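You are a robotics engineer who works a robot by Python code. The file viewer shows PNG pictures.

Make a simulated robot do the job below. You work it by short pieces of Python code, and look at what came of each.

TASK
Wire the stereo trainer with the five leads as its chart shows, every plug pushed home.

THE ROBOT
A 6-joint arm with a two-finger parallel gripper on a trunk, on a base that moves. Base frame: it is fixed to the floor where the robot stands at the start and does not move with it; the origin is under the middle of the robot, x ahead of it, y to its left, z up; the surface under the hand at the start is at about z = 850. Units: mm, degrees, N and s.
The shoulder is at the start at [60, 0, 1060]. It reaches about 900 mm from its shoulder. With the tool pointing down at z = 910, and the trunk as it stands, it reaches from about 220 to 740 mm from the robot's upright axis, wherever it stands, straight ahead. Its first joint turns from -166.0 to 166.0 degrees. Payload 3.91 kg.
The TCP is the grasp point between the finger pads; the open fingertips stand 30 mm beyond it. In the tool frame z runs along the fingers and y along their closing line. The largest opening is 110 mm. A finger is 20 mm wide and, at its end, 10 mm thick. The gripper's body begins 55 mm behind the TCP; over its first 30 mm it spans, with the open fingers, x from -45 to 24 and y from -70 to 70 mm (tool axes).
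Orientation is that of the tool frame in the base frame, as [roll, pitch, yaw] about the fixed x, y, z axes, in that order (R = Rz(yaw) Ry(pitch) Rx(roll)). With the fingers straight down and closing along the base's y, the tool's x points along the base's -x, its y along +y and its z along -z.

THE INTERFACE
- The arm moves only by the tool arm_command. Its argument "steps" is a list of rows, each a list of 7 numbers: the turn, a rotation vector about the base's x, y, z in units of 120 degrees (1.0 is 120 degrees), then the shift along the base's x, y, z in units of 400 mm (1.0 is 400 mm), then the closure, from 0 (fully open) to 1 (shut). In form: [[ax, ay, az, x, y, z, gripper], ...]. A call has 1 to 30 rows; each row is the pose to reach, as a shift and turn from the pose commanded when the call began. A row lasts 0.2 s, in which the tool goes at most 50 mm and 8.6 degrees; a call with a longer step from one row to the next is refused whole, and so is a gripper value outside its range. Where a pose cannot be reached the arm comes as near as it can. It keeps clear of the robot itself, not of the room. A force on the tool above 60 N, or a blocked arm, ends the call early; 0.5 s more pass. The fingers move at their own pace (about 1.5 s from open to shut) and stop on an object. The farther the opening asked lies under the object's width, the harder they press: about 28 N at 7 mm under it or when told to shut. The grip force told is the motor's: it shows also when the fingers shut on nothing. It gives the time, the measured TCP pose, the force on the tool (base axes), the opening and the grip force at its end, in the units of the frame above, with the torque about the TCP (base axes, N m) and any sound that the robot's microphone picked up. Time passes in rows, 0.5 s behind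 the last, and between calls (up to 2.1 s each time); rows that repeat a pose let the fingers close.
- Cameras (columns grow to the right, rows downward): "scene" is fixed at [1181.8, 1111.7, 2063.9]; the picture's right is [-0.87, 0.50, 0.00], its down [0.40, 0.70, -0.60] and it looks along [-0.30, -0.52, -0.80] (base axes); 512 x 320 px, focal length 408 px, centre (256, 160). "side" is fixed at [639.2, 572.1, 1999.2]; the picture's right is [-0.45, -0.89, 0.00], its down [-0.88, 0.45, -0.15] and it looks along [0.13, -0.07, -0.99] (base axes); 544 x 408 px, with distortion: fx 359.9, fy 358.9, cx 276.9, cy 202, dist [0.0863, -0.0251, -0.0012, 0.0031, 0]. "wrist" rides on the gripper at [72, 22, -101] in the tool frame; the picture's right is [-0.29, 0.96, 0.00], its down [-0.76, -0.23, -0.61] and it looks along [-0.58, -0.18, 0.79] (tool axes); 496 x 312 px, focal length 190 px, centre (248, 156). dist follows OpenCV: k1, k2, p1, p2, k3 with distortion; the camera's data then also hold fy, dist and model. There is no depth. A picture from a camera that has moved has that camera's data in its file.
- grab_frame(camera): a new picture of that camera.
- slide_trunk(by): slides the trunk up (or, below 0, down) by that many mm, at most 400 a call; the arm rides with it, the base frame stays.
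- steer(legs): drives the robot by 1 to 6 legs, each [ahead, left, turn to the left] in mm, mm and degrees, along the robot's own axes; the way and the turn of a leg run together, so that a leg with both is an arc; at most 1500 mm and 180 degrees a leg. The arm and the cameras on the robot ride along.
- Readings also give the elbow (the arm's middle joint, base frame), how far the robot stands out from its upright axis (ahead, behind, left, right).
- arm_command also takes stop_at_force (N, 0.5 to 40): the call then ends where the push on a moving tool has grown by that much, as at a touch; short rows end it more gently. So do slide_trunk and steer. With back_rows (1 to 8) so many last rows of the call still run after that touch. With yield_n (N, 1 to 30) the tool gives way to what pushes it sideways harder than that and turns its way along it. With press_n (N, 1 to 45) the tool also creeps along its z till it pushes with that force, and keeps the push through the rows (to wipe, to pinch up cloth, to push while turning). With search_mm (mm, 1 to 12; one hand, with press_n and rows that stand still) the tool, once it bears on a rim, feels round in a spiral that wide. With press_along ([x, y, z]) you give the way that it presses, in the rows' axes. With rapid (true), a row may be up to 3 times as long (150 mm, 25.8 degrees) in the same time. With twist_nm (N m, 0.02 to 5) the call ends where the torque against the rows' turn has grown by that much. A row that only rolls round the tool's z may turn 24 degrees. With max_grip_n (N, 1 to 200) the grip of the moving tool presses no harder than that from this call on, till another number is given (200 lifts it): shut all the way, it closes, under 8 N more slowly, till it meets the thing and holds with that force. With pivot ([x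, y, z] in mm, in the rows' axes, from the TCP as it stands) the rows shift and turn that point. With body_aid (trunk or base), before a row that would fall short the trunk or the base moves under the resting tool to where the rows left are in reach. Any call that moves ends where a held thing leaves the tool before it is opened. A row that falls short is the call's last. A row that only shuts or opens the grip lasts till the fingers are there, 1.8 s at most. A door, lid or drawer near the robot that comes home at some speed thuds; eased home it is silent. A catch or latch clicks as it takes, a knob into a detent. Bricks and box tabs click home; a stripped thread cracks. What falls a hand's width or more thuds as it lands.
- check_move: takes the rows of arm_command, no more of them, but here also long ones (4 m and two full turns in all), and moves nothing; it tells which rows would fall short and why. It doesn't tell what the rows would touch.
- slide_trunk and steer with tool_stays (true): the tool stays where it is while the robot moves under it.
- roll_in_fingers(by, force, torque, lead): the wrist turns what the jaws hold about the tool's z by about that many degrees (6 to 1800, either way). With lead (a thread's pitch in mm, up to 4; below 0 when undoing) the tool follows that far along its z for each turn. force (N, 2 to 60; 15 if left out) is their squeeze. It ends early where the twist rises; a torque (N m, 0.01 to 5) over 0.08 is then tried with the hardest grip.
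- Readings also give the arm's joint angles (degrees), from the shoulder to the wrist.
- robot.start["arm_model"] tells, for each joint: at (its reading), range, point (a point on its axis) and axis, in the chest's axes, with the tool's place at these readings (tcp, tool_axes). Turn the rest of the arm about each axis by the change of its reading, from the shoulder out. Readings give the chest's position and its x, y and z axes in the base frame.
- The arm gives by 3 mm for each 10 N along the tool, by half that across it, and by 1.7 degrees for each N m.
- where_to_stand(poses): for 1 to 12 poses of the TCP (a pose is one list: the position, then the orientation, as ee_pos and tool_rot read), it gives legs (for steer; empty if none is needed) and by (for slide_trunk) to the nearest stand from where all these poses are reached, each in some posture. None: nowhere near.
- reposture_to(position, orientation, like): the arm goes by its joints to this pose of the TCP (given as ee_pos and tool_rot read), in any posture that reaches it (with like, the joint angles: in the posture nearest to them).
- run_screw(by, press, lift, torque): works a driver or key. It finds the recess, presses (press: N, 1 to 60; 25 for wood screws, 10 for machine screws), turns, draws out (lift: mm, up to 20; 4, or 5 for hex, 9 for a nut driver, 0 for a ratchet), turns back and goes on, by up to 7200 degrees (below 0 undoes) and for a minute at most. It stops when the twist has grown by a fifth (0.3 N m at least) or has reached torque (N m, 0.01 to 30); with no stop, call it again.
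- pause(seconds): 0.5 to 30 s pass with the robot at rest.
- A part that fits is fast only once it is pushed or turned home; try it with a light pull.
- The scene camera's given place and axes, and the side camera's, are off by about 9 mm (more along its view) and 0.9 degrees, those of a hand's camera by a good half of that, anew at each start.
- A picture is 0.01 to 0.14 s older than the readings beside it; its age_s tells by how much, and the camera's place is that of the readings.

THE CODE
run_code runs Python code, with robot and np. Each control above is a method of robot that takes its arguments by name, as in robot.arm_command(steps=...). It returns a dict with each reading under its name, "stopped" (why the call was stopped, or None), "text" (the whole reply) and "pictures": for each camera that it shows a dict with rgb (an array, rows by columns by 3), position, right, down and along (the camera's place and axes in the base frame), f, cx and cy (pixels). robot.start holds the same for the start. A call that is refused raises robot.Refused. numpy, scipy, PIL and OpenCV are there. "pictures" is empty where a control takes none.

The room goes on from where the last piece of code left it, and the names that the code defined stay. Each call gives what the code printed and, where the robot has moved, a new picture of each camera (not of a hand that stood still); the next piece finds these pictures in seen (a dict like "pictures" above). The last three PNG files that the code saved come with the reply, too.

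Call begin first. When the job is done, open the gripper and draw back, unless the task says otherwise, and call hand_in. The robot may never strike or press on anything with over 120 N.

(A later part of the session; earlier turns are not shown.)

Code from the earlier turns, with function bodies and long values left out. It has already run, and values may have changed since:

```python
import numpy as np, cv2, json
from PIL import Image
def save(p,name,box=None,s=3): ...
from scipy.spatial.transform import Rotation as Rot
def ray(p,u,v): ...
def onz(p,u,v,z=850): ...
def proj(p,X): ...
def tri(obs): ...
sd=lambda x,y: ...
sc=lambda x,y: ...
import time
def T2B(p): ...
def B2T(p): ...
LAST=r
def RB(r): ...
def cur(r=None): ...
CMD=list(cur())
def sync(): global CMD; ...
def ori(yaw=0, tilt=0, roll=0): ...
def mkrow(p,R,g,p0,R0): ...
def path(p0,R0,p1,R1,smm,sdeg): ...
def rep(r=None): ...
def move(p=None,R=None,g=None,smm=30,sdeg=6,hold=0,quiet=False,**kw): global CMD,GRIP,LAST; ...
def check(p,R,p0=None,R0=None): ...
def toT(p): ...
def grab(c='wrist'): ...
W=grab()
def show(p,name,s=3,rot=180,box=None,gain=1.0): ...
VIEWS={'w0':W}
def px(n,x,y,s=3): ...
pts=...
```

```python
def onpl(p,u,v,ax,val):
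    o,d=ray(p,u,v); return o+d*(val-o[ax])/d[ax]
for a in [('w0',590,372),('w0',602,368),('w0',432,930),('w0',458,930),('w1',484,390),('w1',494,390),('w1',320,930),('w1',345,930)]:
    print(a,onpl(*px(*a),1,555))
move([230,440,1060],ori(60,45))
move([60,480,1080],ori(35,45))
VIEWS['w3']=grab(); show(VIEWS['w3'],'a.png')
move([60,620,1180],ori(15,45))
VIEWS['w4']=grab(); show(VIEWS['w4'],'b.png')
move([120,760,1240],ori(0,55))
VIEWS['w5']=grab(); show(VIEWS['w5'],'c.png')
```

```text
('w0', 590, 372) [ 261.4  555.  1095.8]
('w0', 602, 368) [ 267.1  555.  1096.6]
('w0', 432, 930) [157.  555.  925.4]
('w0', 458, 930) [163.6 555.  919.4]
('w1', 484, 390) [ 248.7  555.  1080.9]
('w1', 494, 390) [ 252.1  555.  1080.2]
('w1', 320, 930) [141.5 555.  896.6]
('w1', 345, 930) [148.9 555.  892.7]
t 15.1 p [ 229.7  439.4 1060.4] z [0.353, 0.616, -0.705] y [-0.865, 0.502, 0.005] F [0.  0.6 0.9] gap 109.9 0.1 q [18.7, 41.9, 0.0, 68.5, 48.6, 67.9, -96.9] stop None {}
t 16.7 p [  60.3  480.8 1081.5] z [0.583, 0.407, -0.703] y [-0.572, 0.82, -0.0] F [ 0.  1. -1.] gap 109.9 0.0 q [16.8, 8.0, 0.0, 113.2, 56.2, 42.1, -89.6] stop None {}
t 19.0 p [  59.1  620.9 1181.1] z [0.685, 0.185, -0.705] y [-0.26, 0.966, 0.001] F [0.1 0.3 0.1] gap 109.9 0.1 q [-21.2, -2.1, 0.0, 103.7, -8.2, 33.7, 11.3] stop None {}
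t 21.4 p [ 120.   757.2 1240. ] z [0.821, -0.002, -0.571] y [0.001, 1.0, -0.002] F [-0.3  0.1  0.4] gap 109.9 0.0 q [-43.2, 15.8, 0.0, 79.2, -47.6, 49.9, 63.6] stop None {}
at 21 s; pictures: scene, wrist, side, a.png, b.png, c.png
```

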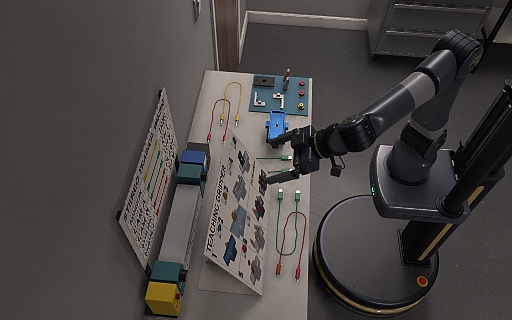

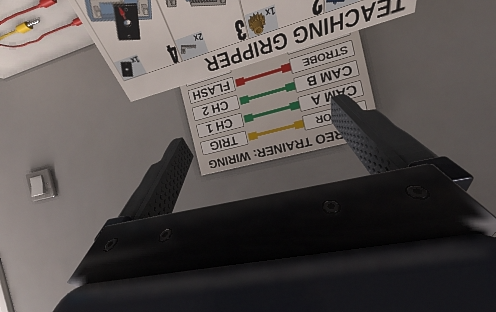

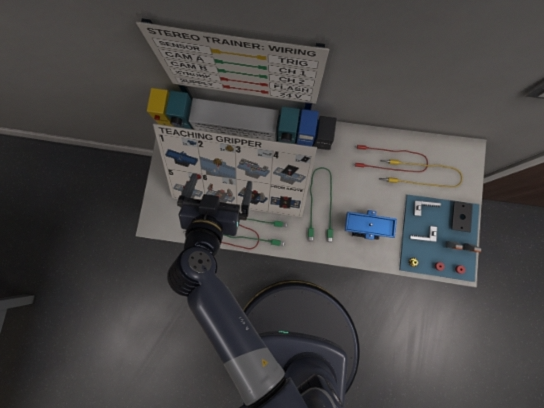

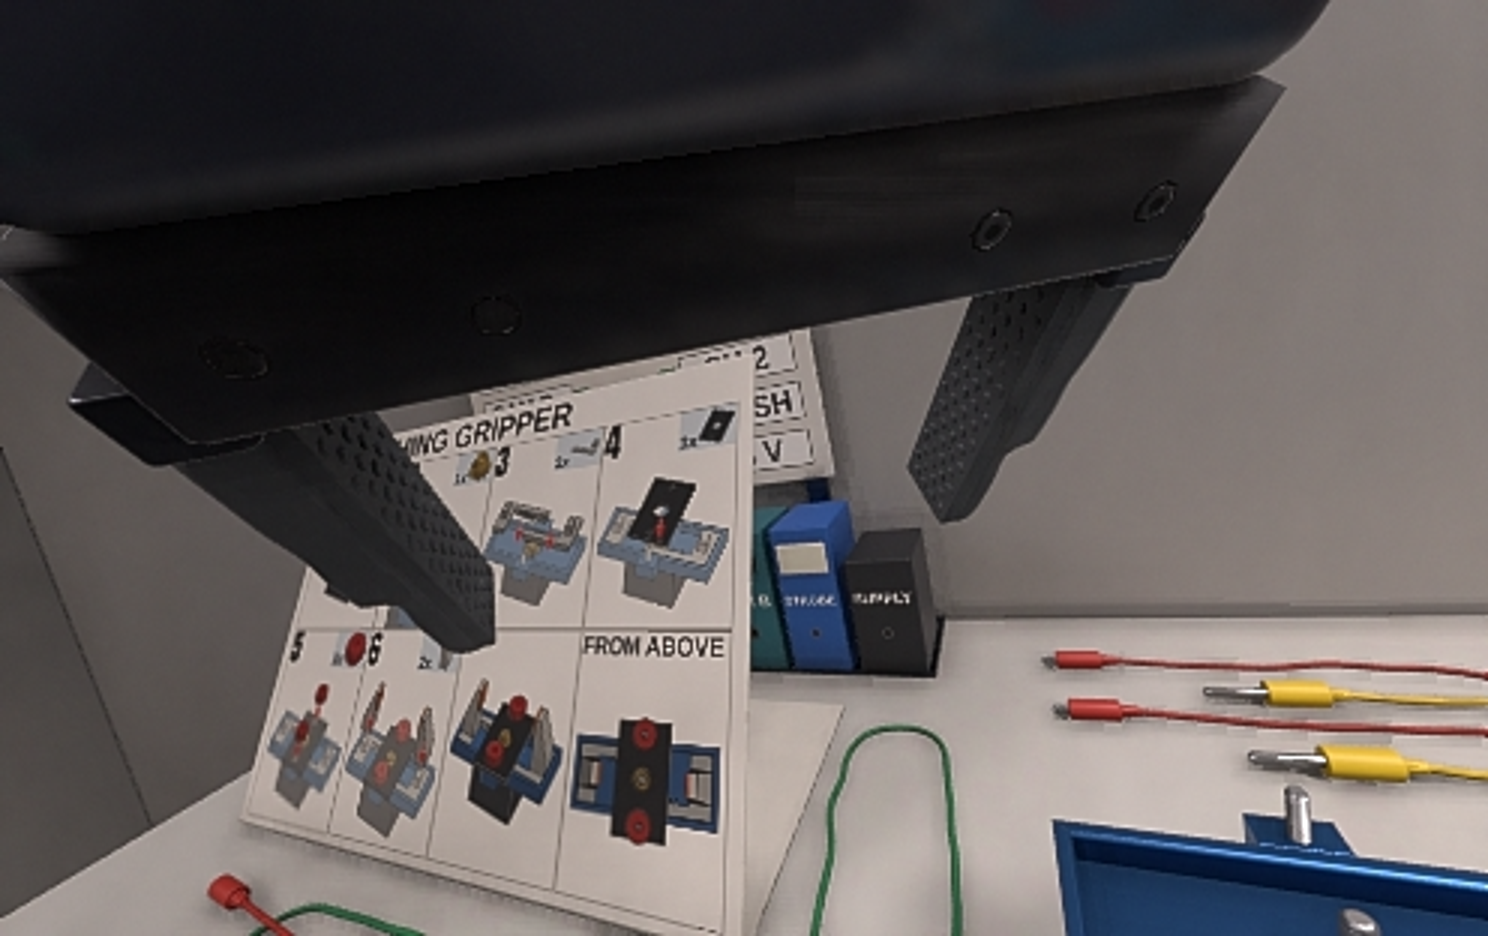

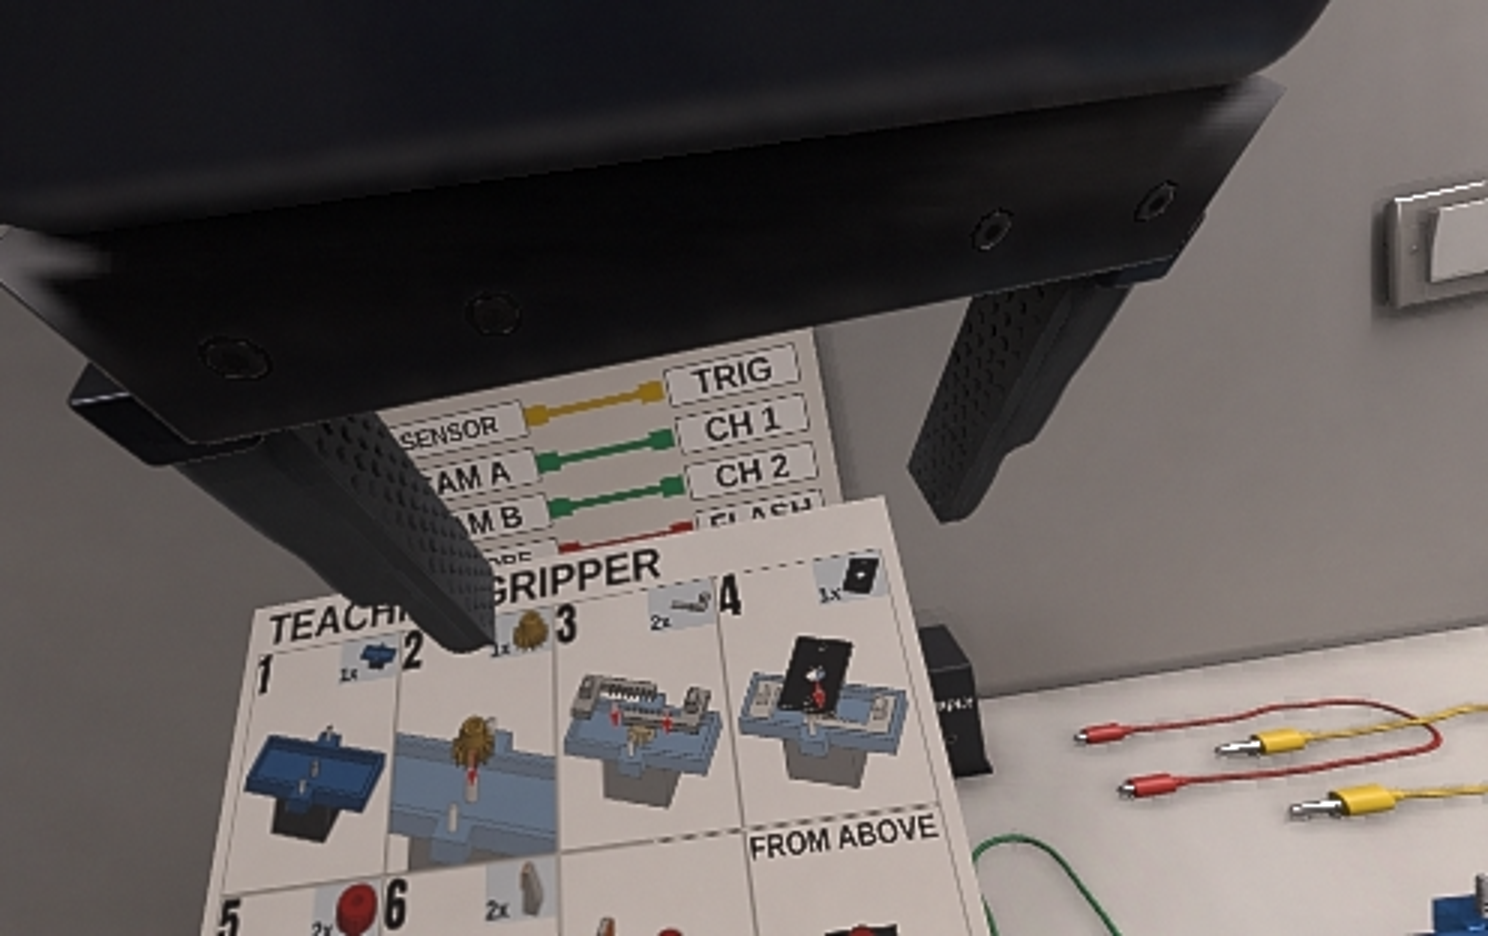

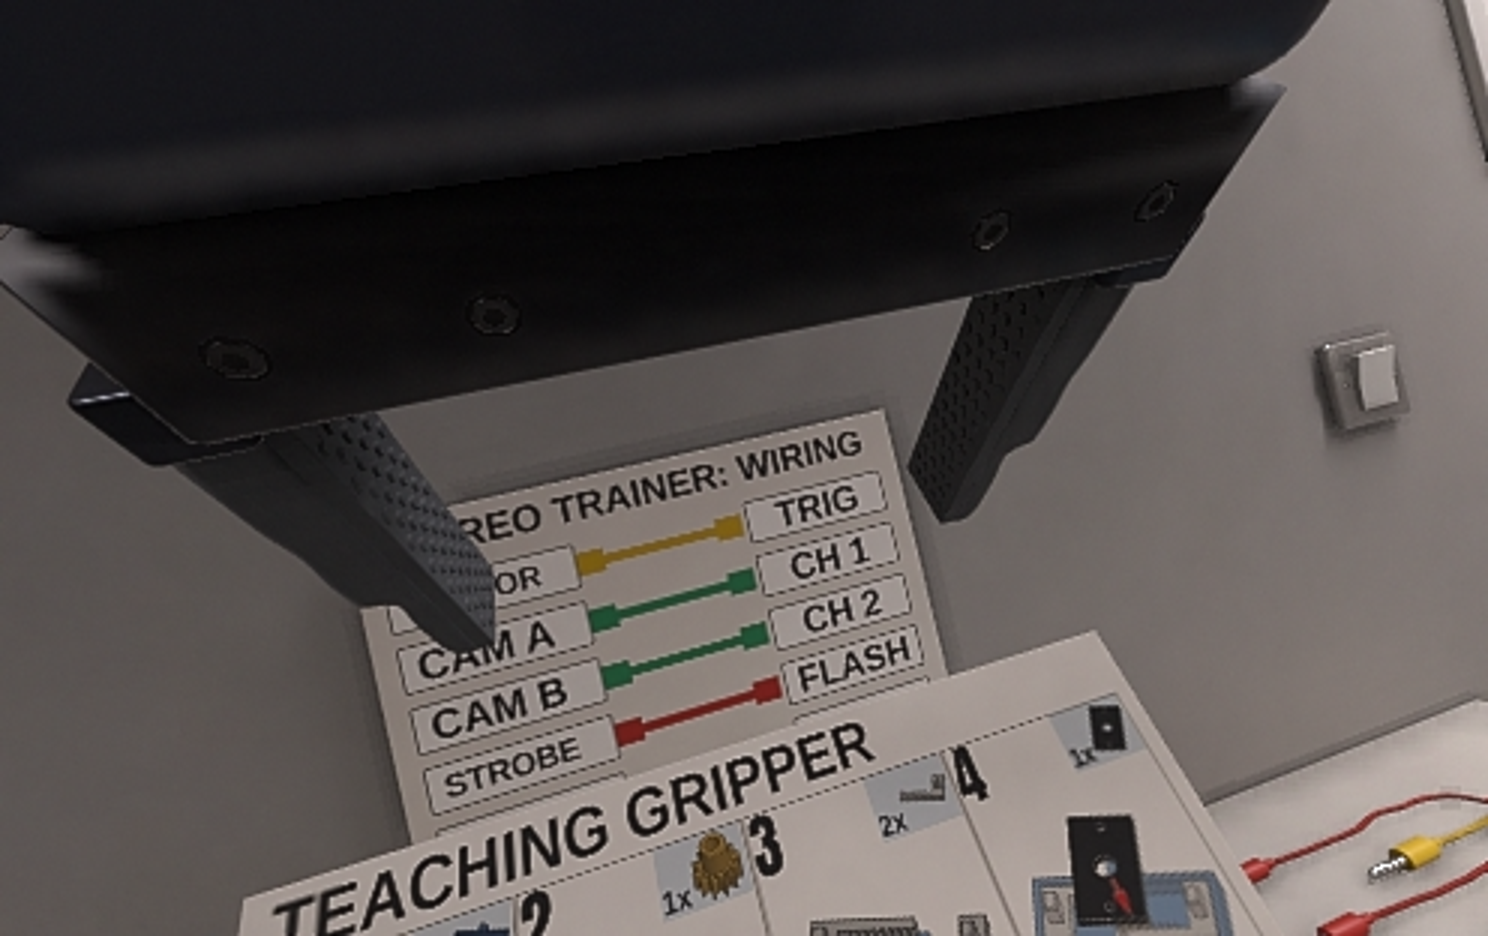

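```python
pts=dict(TR=[('w3',749,351),('w4',885,495),('w5',1095,630)],TL=[('w4',255,610),('w5',244,898)],foot=[('w0',795,815),('w3',843,707)],
 sup=[('w0',878,727),('w2',869,780),('w3',888,633)],strb=[('w0',797,695),('w2',794,702),('w3',815,633)],chTR=[('w5',884,408)],chBR=[('w0',870,478),('w2',938,408),('w3',833,475)])
for k,v in pts.items():
    if len(v)>1: print(k,*tri([px(*a) for a in v]))
print(onz(*px('w3',241,820),z=853))
print(LAST['text'])
```

```text
TR [ 275.6  560.2 1118.7] [2.3, 1.6, 2.0]
TL [ 280.2  981.8 1120.8] [0.3, 0.3]
foot [318.2 559.6 851.3] [2.3, 2.3]
sup [358.1 525.3 889.5] [0.5, 2.6, 3.1]
strb [359.4 585.4 889.3] [0.8, 2.4, 3.1]
chBR [ 454.1  574.4 1000.5] [1.4, 1.1, 2.2]
[ 137.  1002.4  853. ]
time_s: 21.4
ee_pos: [823.6, 621.5, 1240.0]
tool_rot: [-179.8, 55.2, 145.1]
force: [-0.2, 0.3, 0.4]
torque: [0.0, -0.01, 0.02]
finger_gap: 109.9
finger_force: 0.0
joint angles: [-43.2, 15.8, 0.0, 79.2, -47.6, 49.9, 63.6]
elbow: [359.6, 669.4, 1418.0]
joints allow a turn about the tool's z of: [110.0, -230.0]
trunk travel left (down, up): [-500.0, 90.0]
robot x, y, heading: [236.1, 695.3, -35.0]
stands out: [553.0, 296.0, 346.0, 296.0]
chest position: [237.8, 694.2, 1060.5]
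chest axes: [[0.8208, -0.5712, -0.0003], [0.5712, 0.8208, -0.001], [0.0008, 0.0006, 1.0]]
at 21 s; pictures: none, as the robot has not moved
```

```python
move([60,620,1180],ori(15,45),g=1.0)
move([100,470,1090],ori(60,35))
R=ori(90,40)
tip=np.array([188,535,960.])
move(tip-30*R[:,2]+[0,-20,40],R)
move(tip-30*R[:,2],R)
VIEWS['t0']=grab(); show(VIEWS['t0'],'a.png')
```

```text
t 23.7 p [  59.8  619.8 1178. ] z [0.688, 0.185, -0.702] y [-0.258, 0.966, 0.002] F [ 0.1 -0.3  0.1] gap 0.0 21.7 q [-20.9, -2.2, 0.0, 104.2, -7.8, 33.0, 11.0] stop None {}
t 26.4 p [  98.6  470.7 1091.3] z [0.285, 0.496, -0.82] y [-0.865, 0.501, 0.003] F [-0.5  0.  -0.9] gap 0.0 22.1 q [16.6, 19.9, 0.0, 92.0, 38.1, 64.5, -92.0] stop None {}
t 28.6 p [ 187.5  494.6 1022.1] z [-0.006, 0.645, -0.764] y [-1.0, -0.003, 0.005] F [-0.9 -0.1  0.5] gap 0.0 21.3 q [12.8, 46.3, 0.0, 65.8, 39.5, 81.3, -113.7] stop None {}
t 29.5 p [187.8 513.4 981.9] z [-0.008, 0.645, -0.764] y [-1.0, -0.006, 0.005] F [-0.  -0.1  0. ] gap 0.0 21.9 q [10.8, 48.9, 0.0, 68.7, 40.8, 75.9, -116.0] stop None {}
at 29 s; pictures: scene, wrist, side, a.png
```

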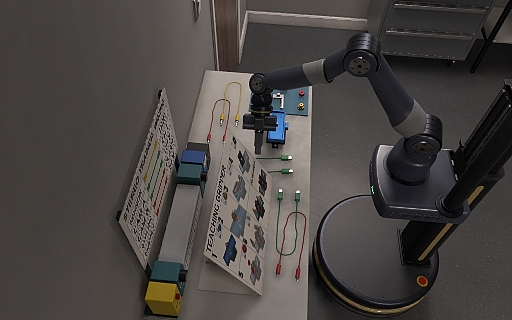

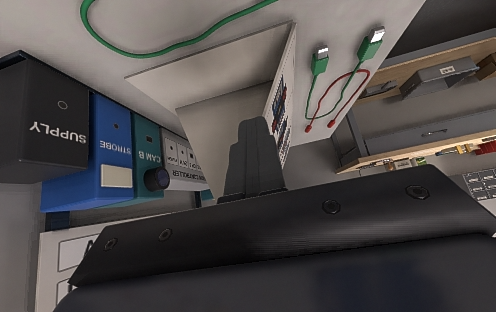

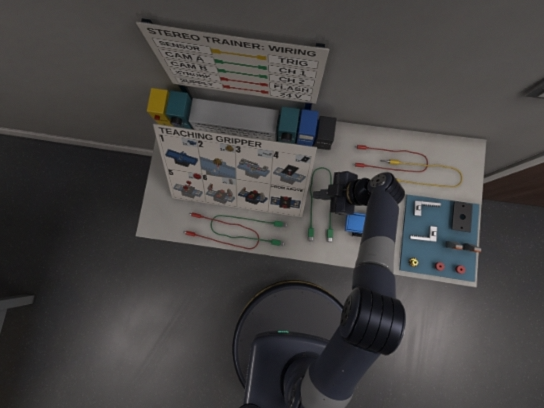

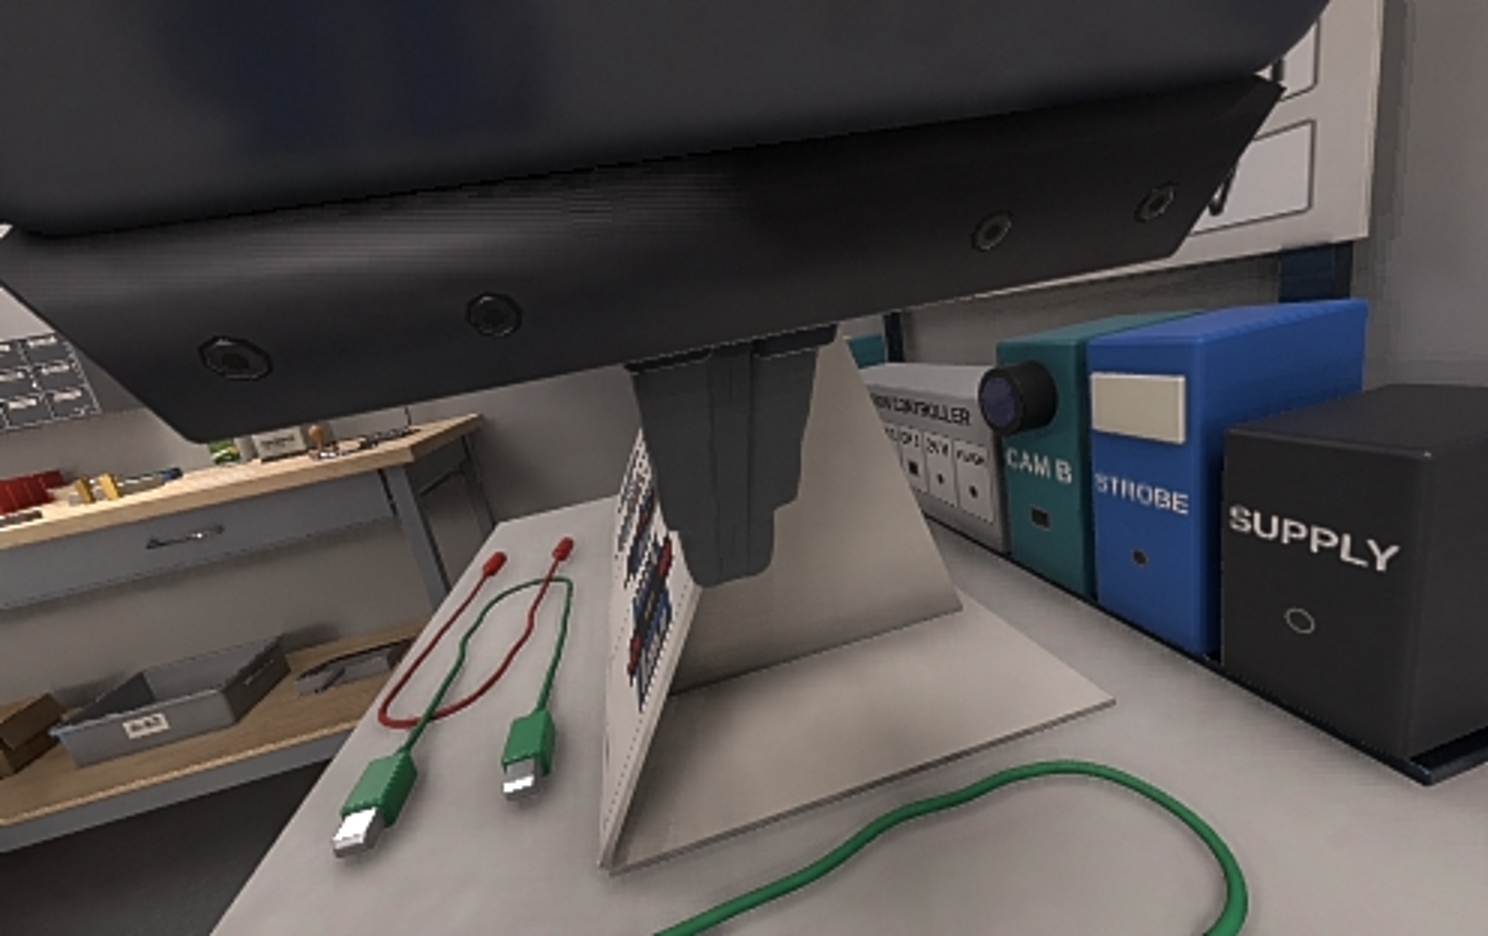

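```python
for i in range(5):
    r=move(CMD[0]+[0,6,0],smm=2,stop_at_force=3)
    if r['stopped']: break
print(r['text'])
VIEWS['t1']=grab(); show(VIEWS['t1'],'a.png')
```

```text
t 30.4 p [187.  520.3 982.8] z [-0.004, 0.644, -0.765] y [-1.0, -0.002, 0.004] F [0.5 0.7 0. ] gap 0.0 22.1 q [10.1, 48.6, 0.0, 69.3, 41.0, 75.3, -115.6] stop None {}
t 31.5 p [188.7 526.7 982.9] z [-0.004, 0.644, -0.765] y [-1.0, -0.002, 0.004] F [ 1.  -0.3 -0.5] gap 0.0 21.4 q [9.5, 48.4, 0.0, 69.4, 41.2, 74.9, -115.1] stop None {}
t 32.7 p [188.  533.4 983.6] z [-0.004, 0.645, -0.764] y [-1.0, -0.002, 0.004] F [ 0.5 -1.5  0.4] gap 0.0 21.9 q [8.8, 48.3, 0.0, 69.5, 41.4, 74.5, -114.7] stop None {}
t 33.6 p [187.2 539.9 983.6] z [-0.002, 0.645, -0.764] y [-1.0, -0.001, 0.003] F [-0.3 -0.5  0.4] gap 0.0 21.4 q [8.1, 48.1, 0.0, 69.9, 41.6, 74.0, -114.4] stop None {}
t 34.6 p [188.  544.6 984.2] z [-0.007, 0.644, -0.765] y [-1.0, -0.004, 0.005] F [-0.3 -0.2 -0.8] gap 0.0 21.7 q [7.5, 48.1, 0.0, 70.0, 41.8, 73.6, -113.9] stop None {}
time_s: 34.6
ee_pos: [757.4, 408.3, 984.2]
tool_rot: [179.6, 40.1, -125.0]
force: [-0.4, 0.0, -0.8]
torque: [-0.05, -0.01, 0.01]
finger_gap: 0.0
finger_force: 21.7
joint angles: [7.5, 48.1, 0.0, 70.0, 41.8, 73.6, -113.9]
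elbow: [472.0, 491.2, 1324.7]
joints allow a turn about the tool's z of: [280.0, -50.0]
trunk travel left (down, up): [-500.0, 90.0]
robot x, y, heading: [236.1, 695.3, -35.0]
stands out: [646.0, 296.0, 296.0, 296.0]
chest position: [238.5, 694.4, 1059.5]
chest axes: [[0.8208, -0.5713, -0.0011], [0.5713, 0.8208, -0.0003], [0.001, -0.0004, 1.0]]
at 35 s; pictures: scene, wrist, side, a.png
```

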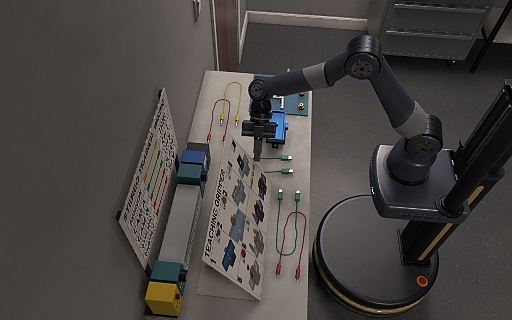

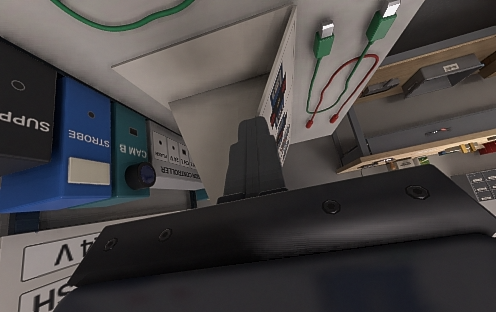

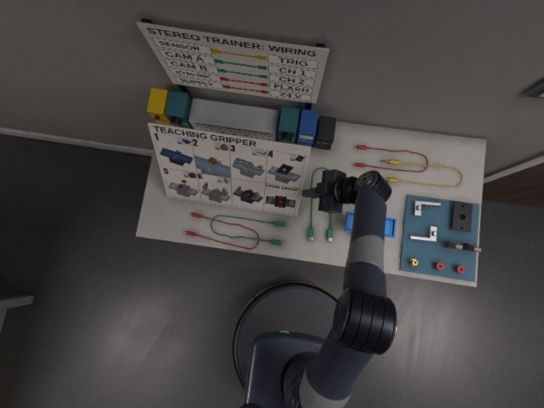

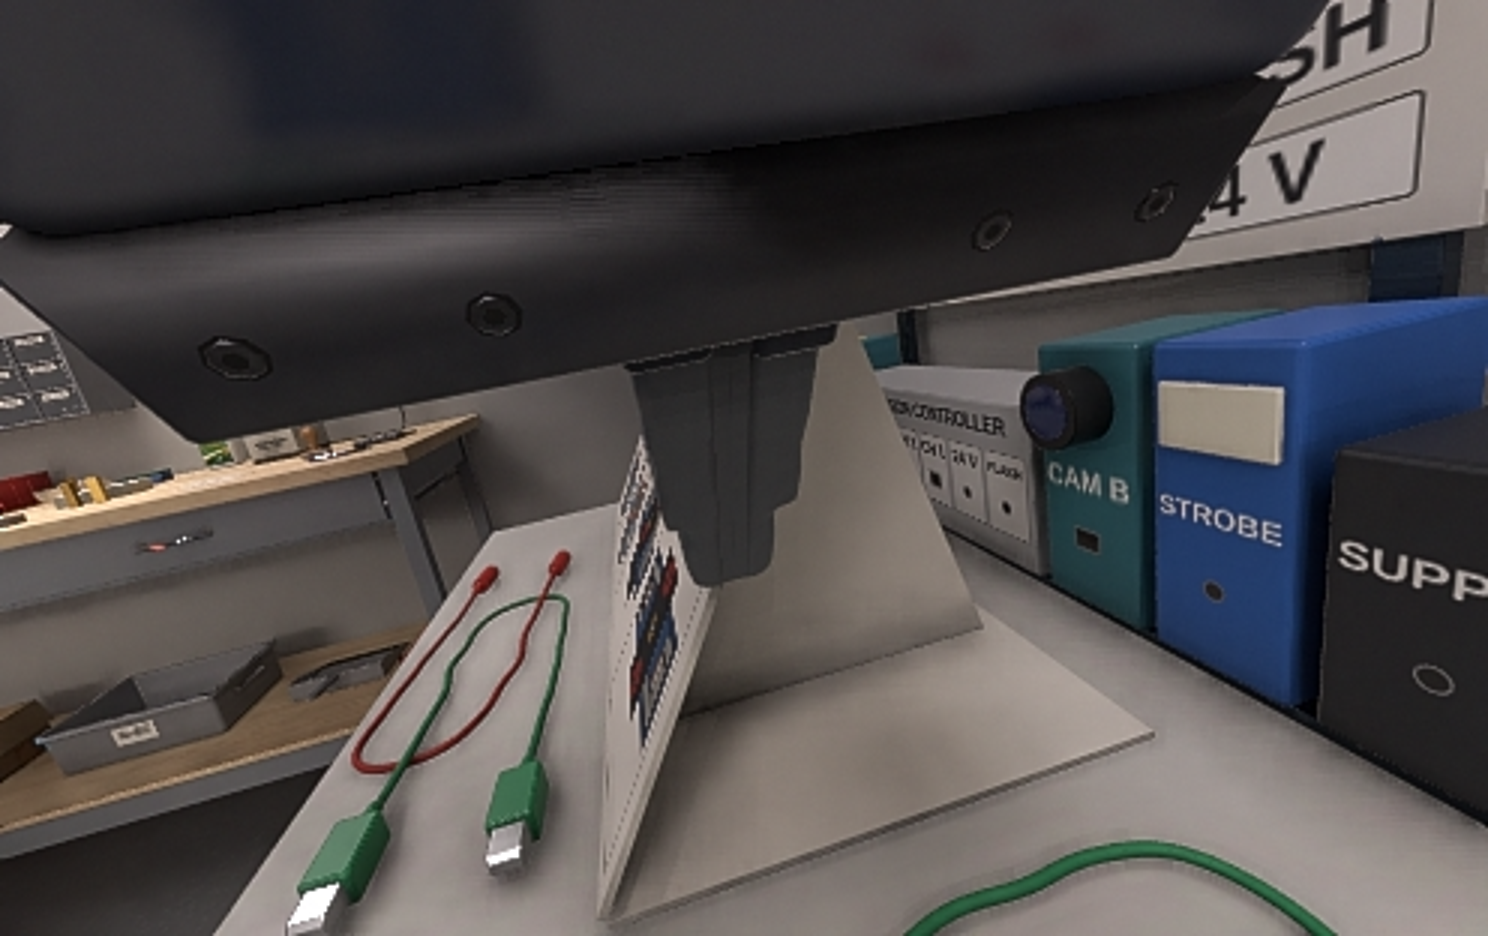

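```python
move(CMD[0]+[0,-40,30])
move([80,480,1100],ori(50,30),g=0.0)
r=robot.grab_frame(camera='wrist'); print(r.keys())
p,R=cur(r); w=toT(r['pictures']['wrist'])
CAMP0=R.T@(w['position']-p); CAMR0=R.T@np.c_[w['right'],w['down'],w['along']]
np.set_printoptions(precision=3)
print(CAMP0,CAMR0,w['f'],r['ee_pos'],LAST['ee_pos'])
np.set_printoptions(precision=1)
CAL=[]
poses=[([80,480,1100],(50,30,0)),([60,520,1050],(35,40,0)),([40,600,1060],(20,35,0)),([40,700,1060],(0,30,20)),([50,760,1080],(-15,35,-20)),([60,800,1120],(-20,20,30)),
 ([90,700,1150],(0,15,0)),([100,650,1170],(10,25,-40)),([110,620,1180],(10,20,-80)),([140,640,1200],(10,15,-120)),([150,520,1180],(30,10,-60)),([160,420,1130],(40,10,0)),([160,330,1080],(0,10,0)),([150,280,1060],(-30,10,20)),([140,260,1050],(-60,15,0)),([130,300,1060],(-60,5,40))]
for p,o in poses:
    move(p,ori(*o),quiet=True); CAL.append(grab())
rep()
def sheet(ps,name,cols=3,rot=True,s=1):
    ims=[np.rot90(p['rgb'],2) if rot else p['rgb'] for p in ps]
    while len(ims)%cols: ims.append(np.zeros_like(ims[0]))
    im=np.vstack([np.hstack(ims[i:i+cols]) for i in range(0,len(ims),cols)])
    Image.fromarray(im).resize((int(im.shape[1]*s),int(im.shape[0]*s)),Image.BICUBIC).save(name)
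sheet(CAL,'a.png',4)
```

```text
t 35.4 p [ 188.1  505.6 1014.1] z [-0.004, 0.647, -0.763] y [-1.0, -0.002, 0.004] F [ 0.1 -0.  -0.5] gap 0.0 21.9 q [11.7, 46.5, 0.0, 66.8, 40.0, 79.7, -113.7] stop None {}
t 37.6 p [  78.9  480.4 1100.2] z [0.32, 0.386, -0.865] y [-0.764, 0.645, 0.005] F [-0.1  0.9  0. ] gap 109.9 0.0 q [13.0, 13.7, 0.0, 96.4, 31.4, 59.3, -76.4] stop None {}
dict_keys(['stopped', 'text', 'taken', 'pictures'])
Traceback (most recent call last):
  File "code13", line 5, in <module>
    p,R=cur(r); w=toT(r['pictures']['wrist'])
        ~~~^^^
  File "code5", line 8, in cur
    return B2T(r['ee_pos']),RT.T@RB(r)
               ~^^^^^^^^^^
KeyError: 'ee_pos'
at 38 s; pictures: scene, wrist, side
```

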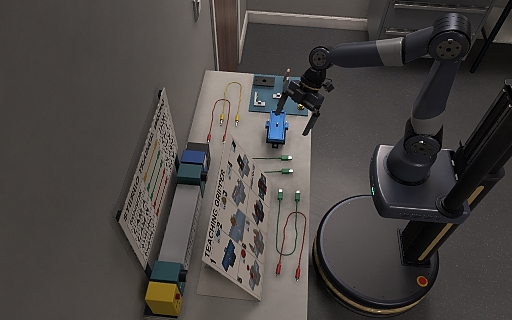

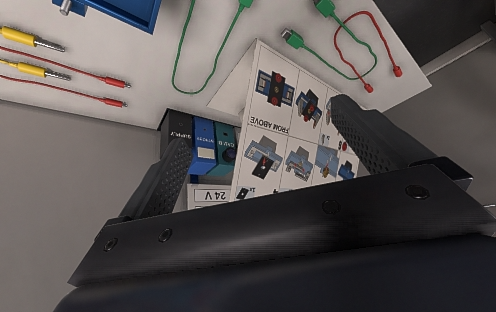

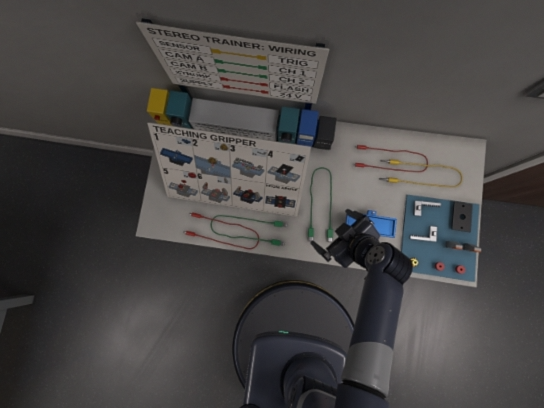

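```python
print(r['text'],r['taken'])
p,R=cur(); w=toT(r['pictures']['wrist'])
CAMP0=R.T@(w['position']-p); CAMR0=R.T@np.c_[w['right'],w['down'],w['along']]
np.set_printoptions(precision=4)
print(CAMP0,CAMR0,w['f'])
w=toT(robot.start['pictures']['wrist']);p,R=cur(robot.start)
print(R.T@(w['position']-p),R.T@np.c_[w['right'],w['down'],w['along']])
np.set_printoptions(precision=1)
CAL=[]
poses=[([80,480,1100],(50,30,0)),([60,520,1050],(35,40,0)),([40,600,1060],(20,35,0)),([40,700,1070],(0,30,20)),([50,760,1090],(-15,30,-20)),([60,800,1120],(-20,20,30)),
 ([90,700,1150],(0,15,0)),([100,650,1170],(10,20,-40)),([100,620,1180],(10,15,-80)),([120,600,1200],(10,10,-110)),([150,500,1180],(30,10,-60)),([160,420,1130],(40,10,0)),([160,330,1080],(0,10,0)),([150,280,1060],(-30,10,20)),([140,260,1060],(-60,15,0)),([130,300,1060],(-60,5,40))]
for p,o in poses:
    move(p,ori(*o),quiet=True); CAL.append(grab())
rep()
def sheet(ps,name,cols=3,rot=True,s=1):
    ims=[np.rot90(p['rgb'],2) if rot else p['rgb'] for p in ps]
    while len(ims)%cols: ims.append(np.zeros_like(ims[0]))
    im=np.vstack([np.hstack(ims[i:i+cols]) for i in range(0,len(ims),cols)])
    Image.fromarray(im).resize((int(im.shape[1]*s),int(im.shape[0]*s)),Image.BICUBIC).save(name)
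sheet(CAL,'a.png',4)
```

```text
taken 
[  71.9669   21.301  -101.9439] [[-0.2882 -0.7605 -0.5819]
 [ 0.9575 -0.2294 -0.1745]
 [-0.0008 -0.6076  0.7943]] 189.5
[  71.3632   21.1246 -102.7   ] [[-0.2919 -0.7596 -0.5812]
 [ 0.9565 -0.2322 -0.1767]
 [-0.0007 -0.6075  0.7943]]
t 66.5 p [ 129.5  299.9 1059.8] z [0.041, -0.08, -0.996] y [0.984, -0.171, 0.054] F [0.4 0.1 0.2] gap 109.9 0.0 q [19.8, 33.1, 0.0, 72.0, -3.7, 71.2, 81.5] stop None {}
at 67 s; pictures: scene, wrist, side, a.png
```

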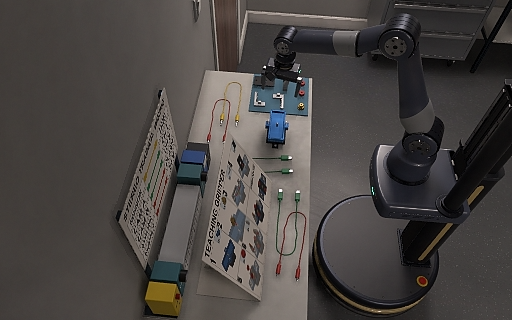

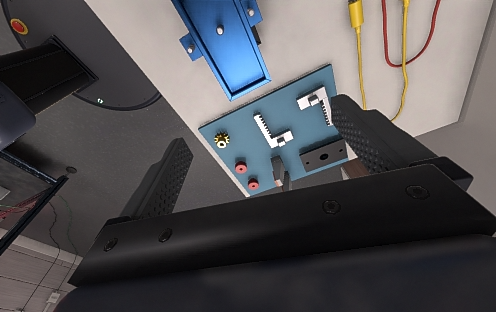

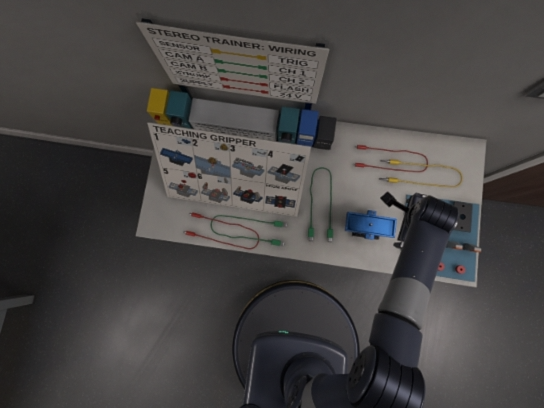

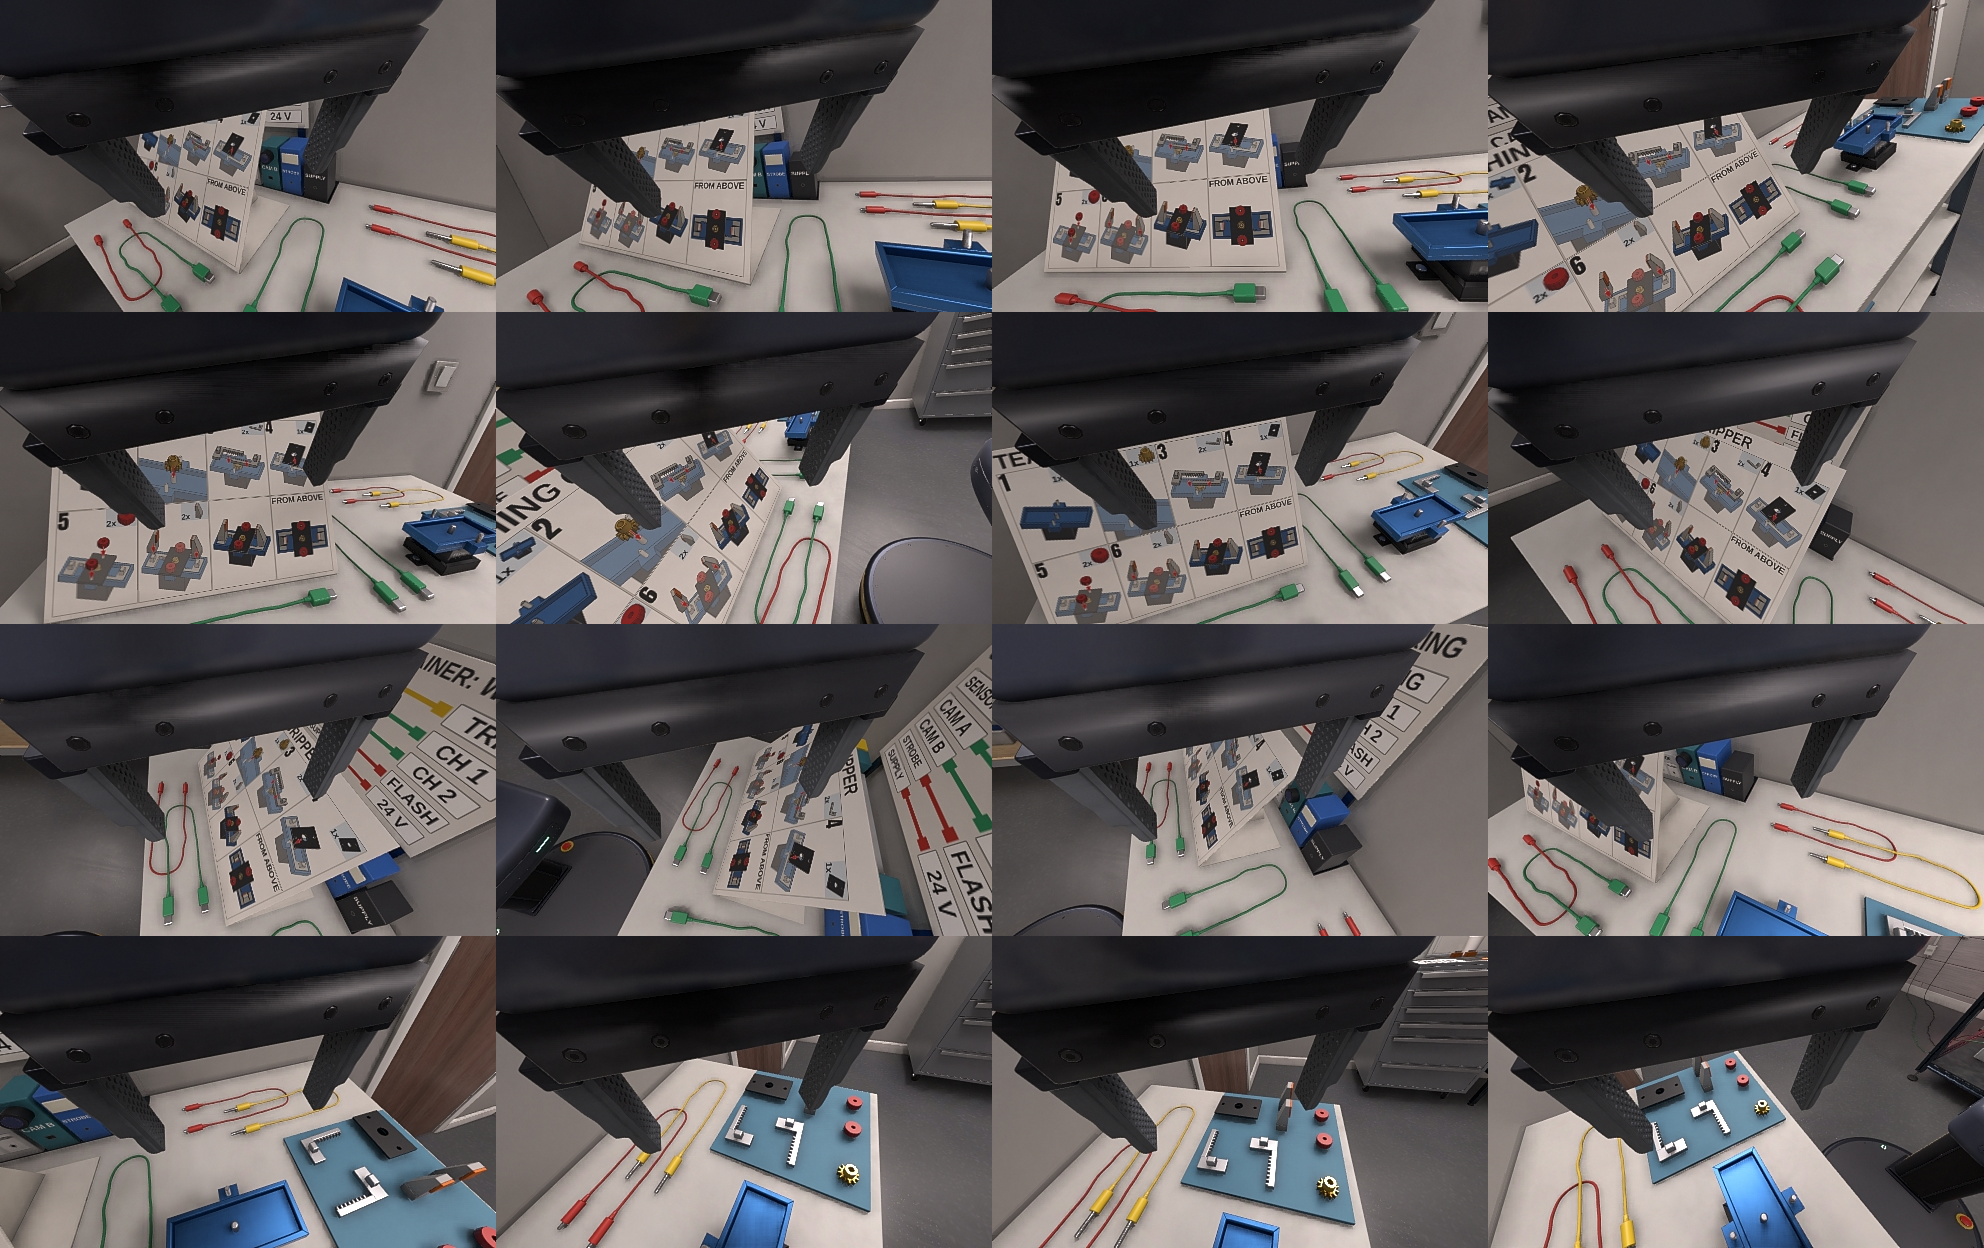

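```python
from scipy.optimize import least_squares
from scipy.sparse import lil_matrix
MASK=np.full((312,496),255,np.uint8)
cv2.fillPoly(MASK,[np.array([(40,312),(62,280),(95,222),(118,210),(150,165),(175,132),(198,145),(192,178),(180,203),(345,178),(326,125),(327,92),(350,90),(410,130),(445,152),(480,170),(478,195),(496,215),(496,312)])],0)
sift=cv2.SIFT_create(contrastThreshold=0.02)
def feats(p):
    g=cv2.cvtColor(p['rgb'],cv2.COLOR_RGB2GRAY); g=cv2.resize(g,None,fx=2,fy=2,interpolation=cv2.INTER_CUBIC)
    k,d=sift.detectAndCompute(g,cv2.resize(MASK,None,fx=2,fy=2,interpolation=cv2.INTER_NEAREST))
    d=np.sqrt(d/(d.sum(1,keepdims=True)+1e-6))
    return (np.array([a.pt for a in k])-0.25+0.5)/2,d   # continuous coords
def camR(p): return np.c_[p['right'],p['down'],p['along']]
def rays(p,uv):
    d=np.c_[(uv[:,0]-p['cx'])/p['f'],(uv[:,1]-p['cy'])/p['f'],np.ones(len(uv))]@camR(p).T
    return d/np.linalg.norm(d,axis=1,keepdims=True)
def tracks(V,gate=0.025):
    F=[feats(p) for p in V]; par={}
    def fd(a):
        while par.setdefault(a,a)!=a: a=par[a]
        return a
    for i in range(len(V)):
        for j in range(i+1,len(V)):
            b=V[j]['position']-V[i]['position']
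            if np.linalg.norm(b)<5: continue
            D=np.sqrt(np.maximum(2-2*F[i][1]@F[j][1].T,0))
            o=np.argsort(D,1)[:,:2]; ii=np.arange(len(D))
            ok=(D[ii,o[:,0]]<0.78*D[ii,o[:,1]])&(D.argmin(0)[o[:,0]]==ii)&(D[ii,o[:,0]]<0.5)
            ii=ii[ok]; jj=o[ok,0]
            if not len(ii): continue
            a=rays(V[i],F[i][0][ii]); c=rays(V[j],F[j][0][jj])
            n=np.cross(b,a); n/=np.linalg.norm(n,axis=1,keepdims=True)
            g=np.abs((n*c).sum(1))<gate
            for x,y in zip(ii[g],jj[g]): par[fd((i,x))]=fd((j,y))
    T={}
    for a in list(par): T.setdefault(fd(a),[]).append(a)
    out=[]
    for t in T.values():
        if len({a[0] for a in t})<len(t) or len(t)<3: continue
        ob=[(i,*F[i][0][k]) for i,k in t]
        X,e=tri([(V[i],u,v) for i,u,v in ob])
        if max(np.linalg.norm(proj(V[i],X)-[u,v]) for i,u,v in ob)<6 and X[2]>820 and all((X-V[i]['position'])@V[i]['along']>50 for i,u,v in ob): out.append((X,ob))
    return out
def BA(V,TR,sp=0.6,sr=0.1,intr=False):
    nv=len(V); X0=np.array([t[0] for t in TR])
    ob=np.array([(k,*o) for k,t in enumerate(TR) for o in t[1]]); pi=ob[:,0].astype(int); vi=ob[:,1].astype(int); uv=ob[:,2:]
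    P0=np.array([v['position'] for v in V]); R0=np.array([camR(v) for v in V])
    def res(x):
        dv=x[9:9+6*nv].reshape(nv,6); X=x[9+6*nv:].reshape(-1,3)
        Rv=Rot.from_rotvec(dv[:,3:]*sr,degrees=True).as_matrix()@R0@Rot.from_rotvec(x[3:6],degrees=True).as_matrix()
        Pv=P0+R0@x[:3]+dv[:,:3]*sp
        c=np.einsum('nij,ni->nj',Rv[vi],X[pi]-Pv[vi])
        e=(c[:,:2]/c[:,2:]*(189.5+x[6])+[248+x[7],156+x[8]]-uv)/0.3
        n=np.linalg.norm(e,axis=1,keepdims=True)+1e-9; e=e*np.sqrt(4*np.log1p(n**2/4))/n
        return np.r_[e.ravel(),dv.ravel(),x[6:9]*(0.3 if intr else 100)]
    x=np.r_[np.zeros(9+6*nv),X0.ravel()]
    S=lil_matrix((2*len(ob)+6*nv+3,len(x)),dtype=int)
    for k in range(len(ob)):
        S[2*k:2*k+2,:9]=1; S[2*k:2*k+2,9+6*vi[k]:15+6*vi[k]]=1; S[2*k:2*k+2,9+6*nv+3*pi[k]:12+6*nv+3*pi[k]]=1
    for k in range(6*nv): S[2*len(ob)+k,9+k]=1
    for k in range(3): S[2*len(ob)+6*nv+k,6+k]=1
    from scipy.optimize._numdiff import approx_derivative,group_columns
    import scipy.sparse as sps, scipy.sparse.linalg as spl
    S=S.tocsr(); gr=group_columns(S); lam=1e-3; f=res(x)
    for it in range(60):
        J=approx_derivative(res,x,method='2-point',abs_step=1e-5,sparsity=(S,gr)); H=(J.T@J).tocsc()
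        while True:
            dx=-spl.spsolve(H+lam*sps.diags(H.diagonal()+1e-6),J.T@f); f2=res(x+dx)
            if f2@f2<f@f or lam>1e4: break
            lam*=5
        done=f@f-f2@f2<1e-2; x=x+dx; f=f2; lam=max(lam/5,1e-9)
        if done: break
    E=np.eye(len(x),9); C=spl.spsolve((H+1e-9*sps.eye(len(x))).tocsc(),E)[:9]
    dv=x[9:9+6*nv].reshape(nv,6)
    print('corr',np.round(x[:9],2).tolist(),'sd',np.round(np.sqrt(np.diag(C)),2).tolist(),'cost',round(f@f),'n',len(ob),'med px',np.median(np.linalg.norm(f[:2*len(ob)].reshape(-1,2),axis=1))*0.3,'view rms',np.round(dv.std(0)*[sp,sp,sp,sr,sr,sr],2).tolist())
    return x
t=time.time();TR=tracks(CAL);print(len(TR),time.time()-t)
x=BA(CAL,TR);x=BA(CAL,TR,intr=True);x=BA(CAL,TR,sp=0.1,sr=0.02);print(time.time()-t)
```

```text
789 33.75358319282532
corr [-5.08, -0.46, 7.5, 0.25, -0.05, -0.39, -0.0, -0.0, 0.0] sd [0.29, 0.85, 0.88, 0.04, 0.06, 0.06, 0.01, 0.01, 0.01] cost 3670 n 3135 med px 0.18165947878530755 view rms [0.53, 0.43, 0.46, 0.08, 0.05, 0.1]
corr [-5.23, -0.28, 7.15, 0.17, -0.07, -0.4, 0.11, -0.19, 0.36] sd [0.32, 0.86, 1.02, 0.07, 0.07, 0.06, 0.27, 0.14, 0.24] cost 3540 n 3135 med px 0.18201678818682185 view rms [0.54, 0.44, 0.49, 0.07, 0.05, 0.1]
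corr [-5.3, 0.19, 7.38, 0.3, 0.01, -0.4, 0.0, -0.0, 0.0] sd [0.14, 0.25, 0.26, 0.02, 0.02, 0.02, 0.01, 0.01, 0.01] cost 4185 n 3135 med px 0.2036239704158178 view rms [0.18, 0.16, 0.19, 0.04, 0.05, 0.04]
63.317639112472534
at 67 s; pictures: none, as the robot has not moved
```

```python
DT=np.array([-5.2,-0.2,7.4]); DR=np.array([0.27,-0.03,-0.40])
def fix(p):
    if p.get('fixed'): return p
    q=dict(p); R=camR(p); q['raw']=(p['position'].copy(),R.copy())
    q['position']=p['position']+R@DT; R=R@Rot.from_rotvec(DR,degrees=True).as_matrix()
    q['right'],q['down'],q['along']=R.T; q['fixed']=True
    return q
MOUNTS=[]
def grab(c='wrist',n=1):
    ps=[robot.grab_frame(camera=c)['pictures'][c] for i in range(n)]
    w=toT(ps[-1])
    if n>1: w['rgb']=np.mean([a['rgb'] for a in ps],0).round().astype(np.uint8)
    if c!='wrist': return w
    p,R=cur(); w['tool']=(p,R); w['cmd']=(CMD[0].copy(),CMD[1].copy()); w['gap']=LAST['finger_gap']
    MOUNTS.append((R.T@(w['position']-p),R.T@camR(w)))
    return fix(w)
CAMP0=np.array([71.8,21.7,-101.4])
def toolcam(rgb=None):
    R=CAMR0; return fix(dict(position=CAMP0.copy(),right=R[:,0],down=R[:,1],along=R[:,2],f=189.5,cx=248.,cy=156.,rgb=rgb))
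TC=toolcam(); print(TC['position'])
def overlay(p,name,pts=(),lines=(),box=(0,0,496,312),s=3,rot=True,gain=1.0,gamma=1.0):
    im=np.clip(255*(p['rgb']/255.)**gamma*gain,0,255).astype(np.uint8)[box[1]:box[3],box[0]:box[2]]
    im=np.ascontiguousarray(cv2.resize(im,None,fx=s,fy=s,interpolation=cv2.INTER_CUBIC))
    f=lambda X:tuple(int(round(a)) for a in np.clip(((proj(p,X)-box[:2])*s-0.5)*16,-1e6,1e6))
    for X in pts: cv2.circle(im,f(X),48,(0,255,255),1,cv2.LINE_AA,4)
    for L in lines:
        for a,b in zip(L[:-1],L[1:]): cv2.line(im,f(a),f(b),(255,255,0),1,cv2.LINE_AA,4)
    if rot: im=np.rot90(im,2)
    if name: Image.fromarray(im).save(name)
    return im
def fingerlines(gap):
    L=[]
    for s in(-1,1):
        y=s*gap/2; L+=[[(10,y,-50),(10,y,30),(-10,y,30),(-10,y,-50)],[(10,y,30),(10,y+s*10,30),(10,y+s*10,0)]]
    return L
a=overlay(toolcam(CAL[11]['rgb']),'a.png',lines=fingerlines(110),box=(100,70,460,230),s=4,gamma=0.6)
a=overlay(toolcam(VIEWS['t0']['rgb']),'b.png',lines=fingerlines(0),box=(190,90,320,220),s=7,gamma=0.6)
for k in VIEWS: VIEWS[k]=fix(VIEWS[k])
CALf=[fix(p) for p in CAL]
for k,v in pts.items():
    if len(v)>1: print(k,*tri([px(*a) for a in v]))
print('footFR',onz(*px('t0',612,872),z=850),'footBR',onz(*px('t0',1114,703),z=850),'BL',onz(*px('w3',241,820),z=853))
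```

```text
[ 69.1  15.5 -95.4]
TR [ 278.6  556.3 1116.4] [0.8, 1.6, 1.0]
TL [ 287.1  976.6 1115.2] [0.7, 0.7]
foot [324.  556.3 850.1] [1.1, 1.1]
sup [362.5 522.7 889.8] [0.4, 0.6, 0.9]
strb [364.1 582.1 888.7] [0.6, 0.7, 1.3]
chBR [453.6 570.1 998.7] [0.8, 0.9, 1.6]
footFR [133.8 560.  850. ] footBR [323.7 557.2 850. ] BL [139.  982.6 853. ]
at 67 s; pictures: a.png, b.png
```

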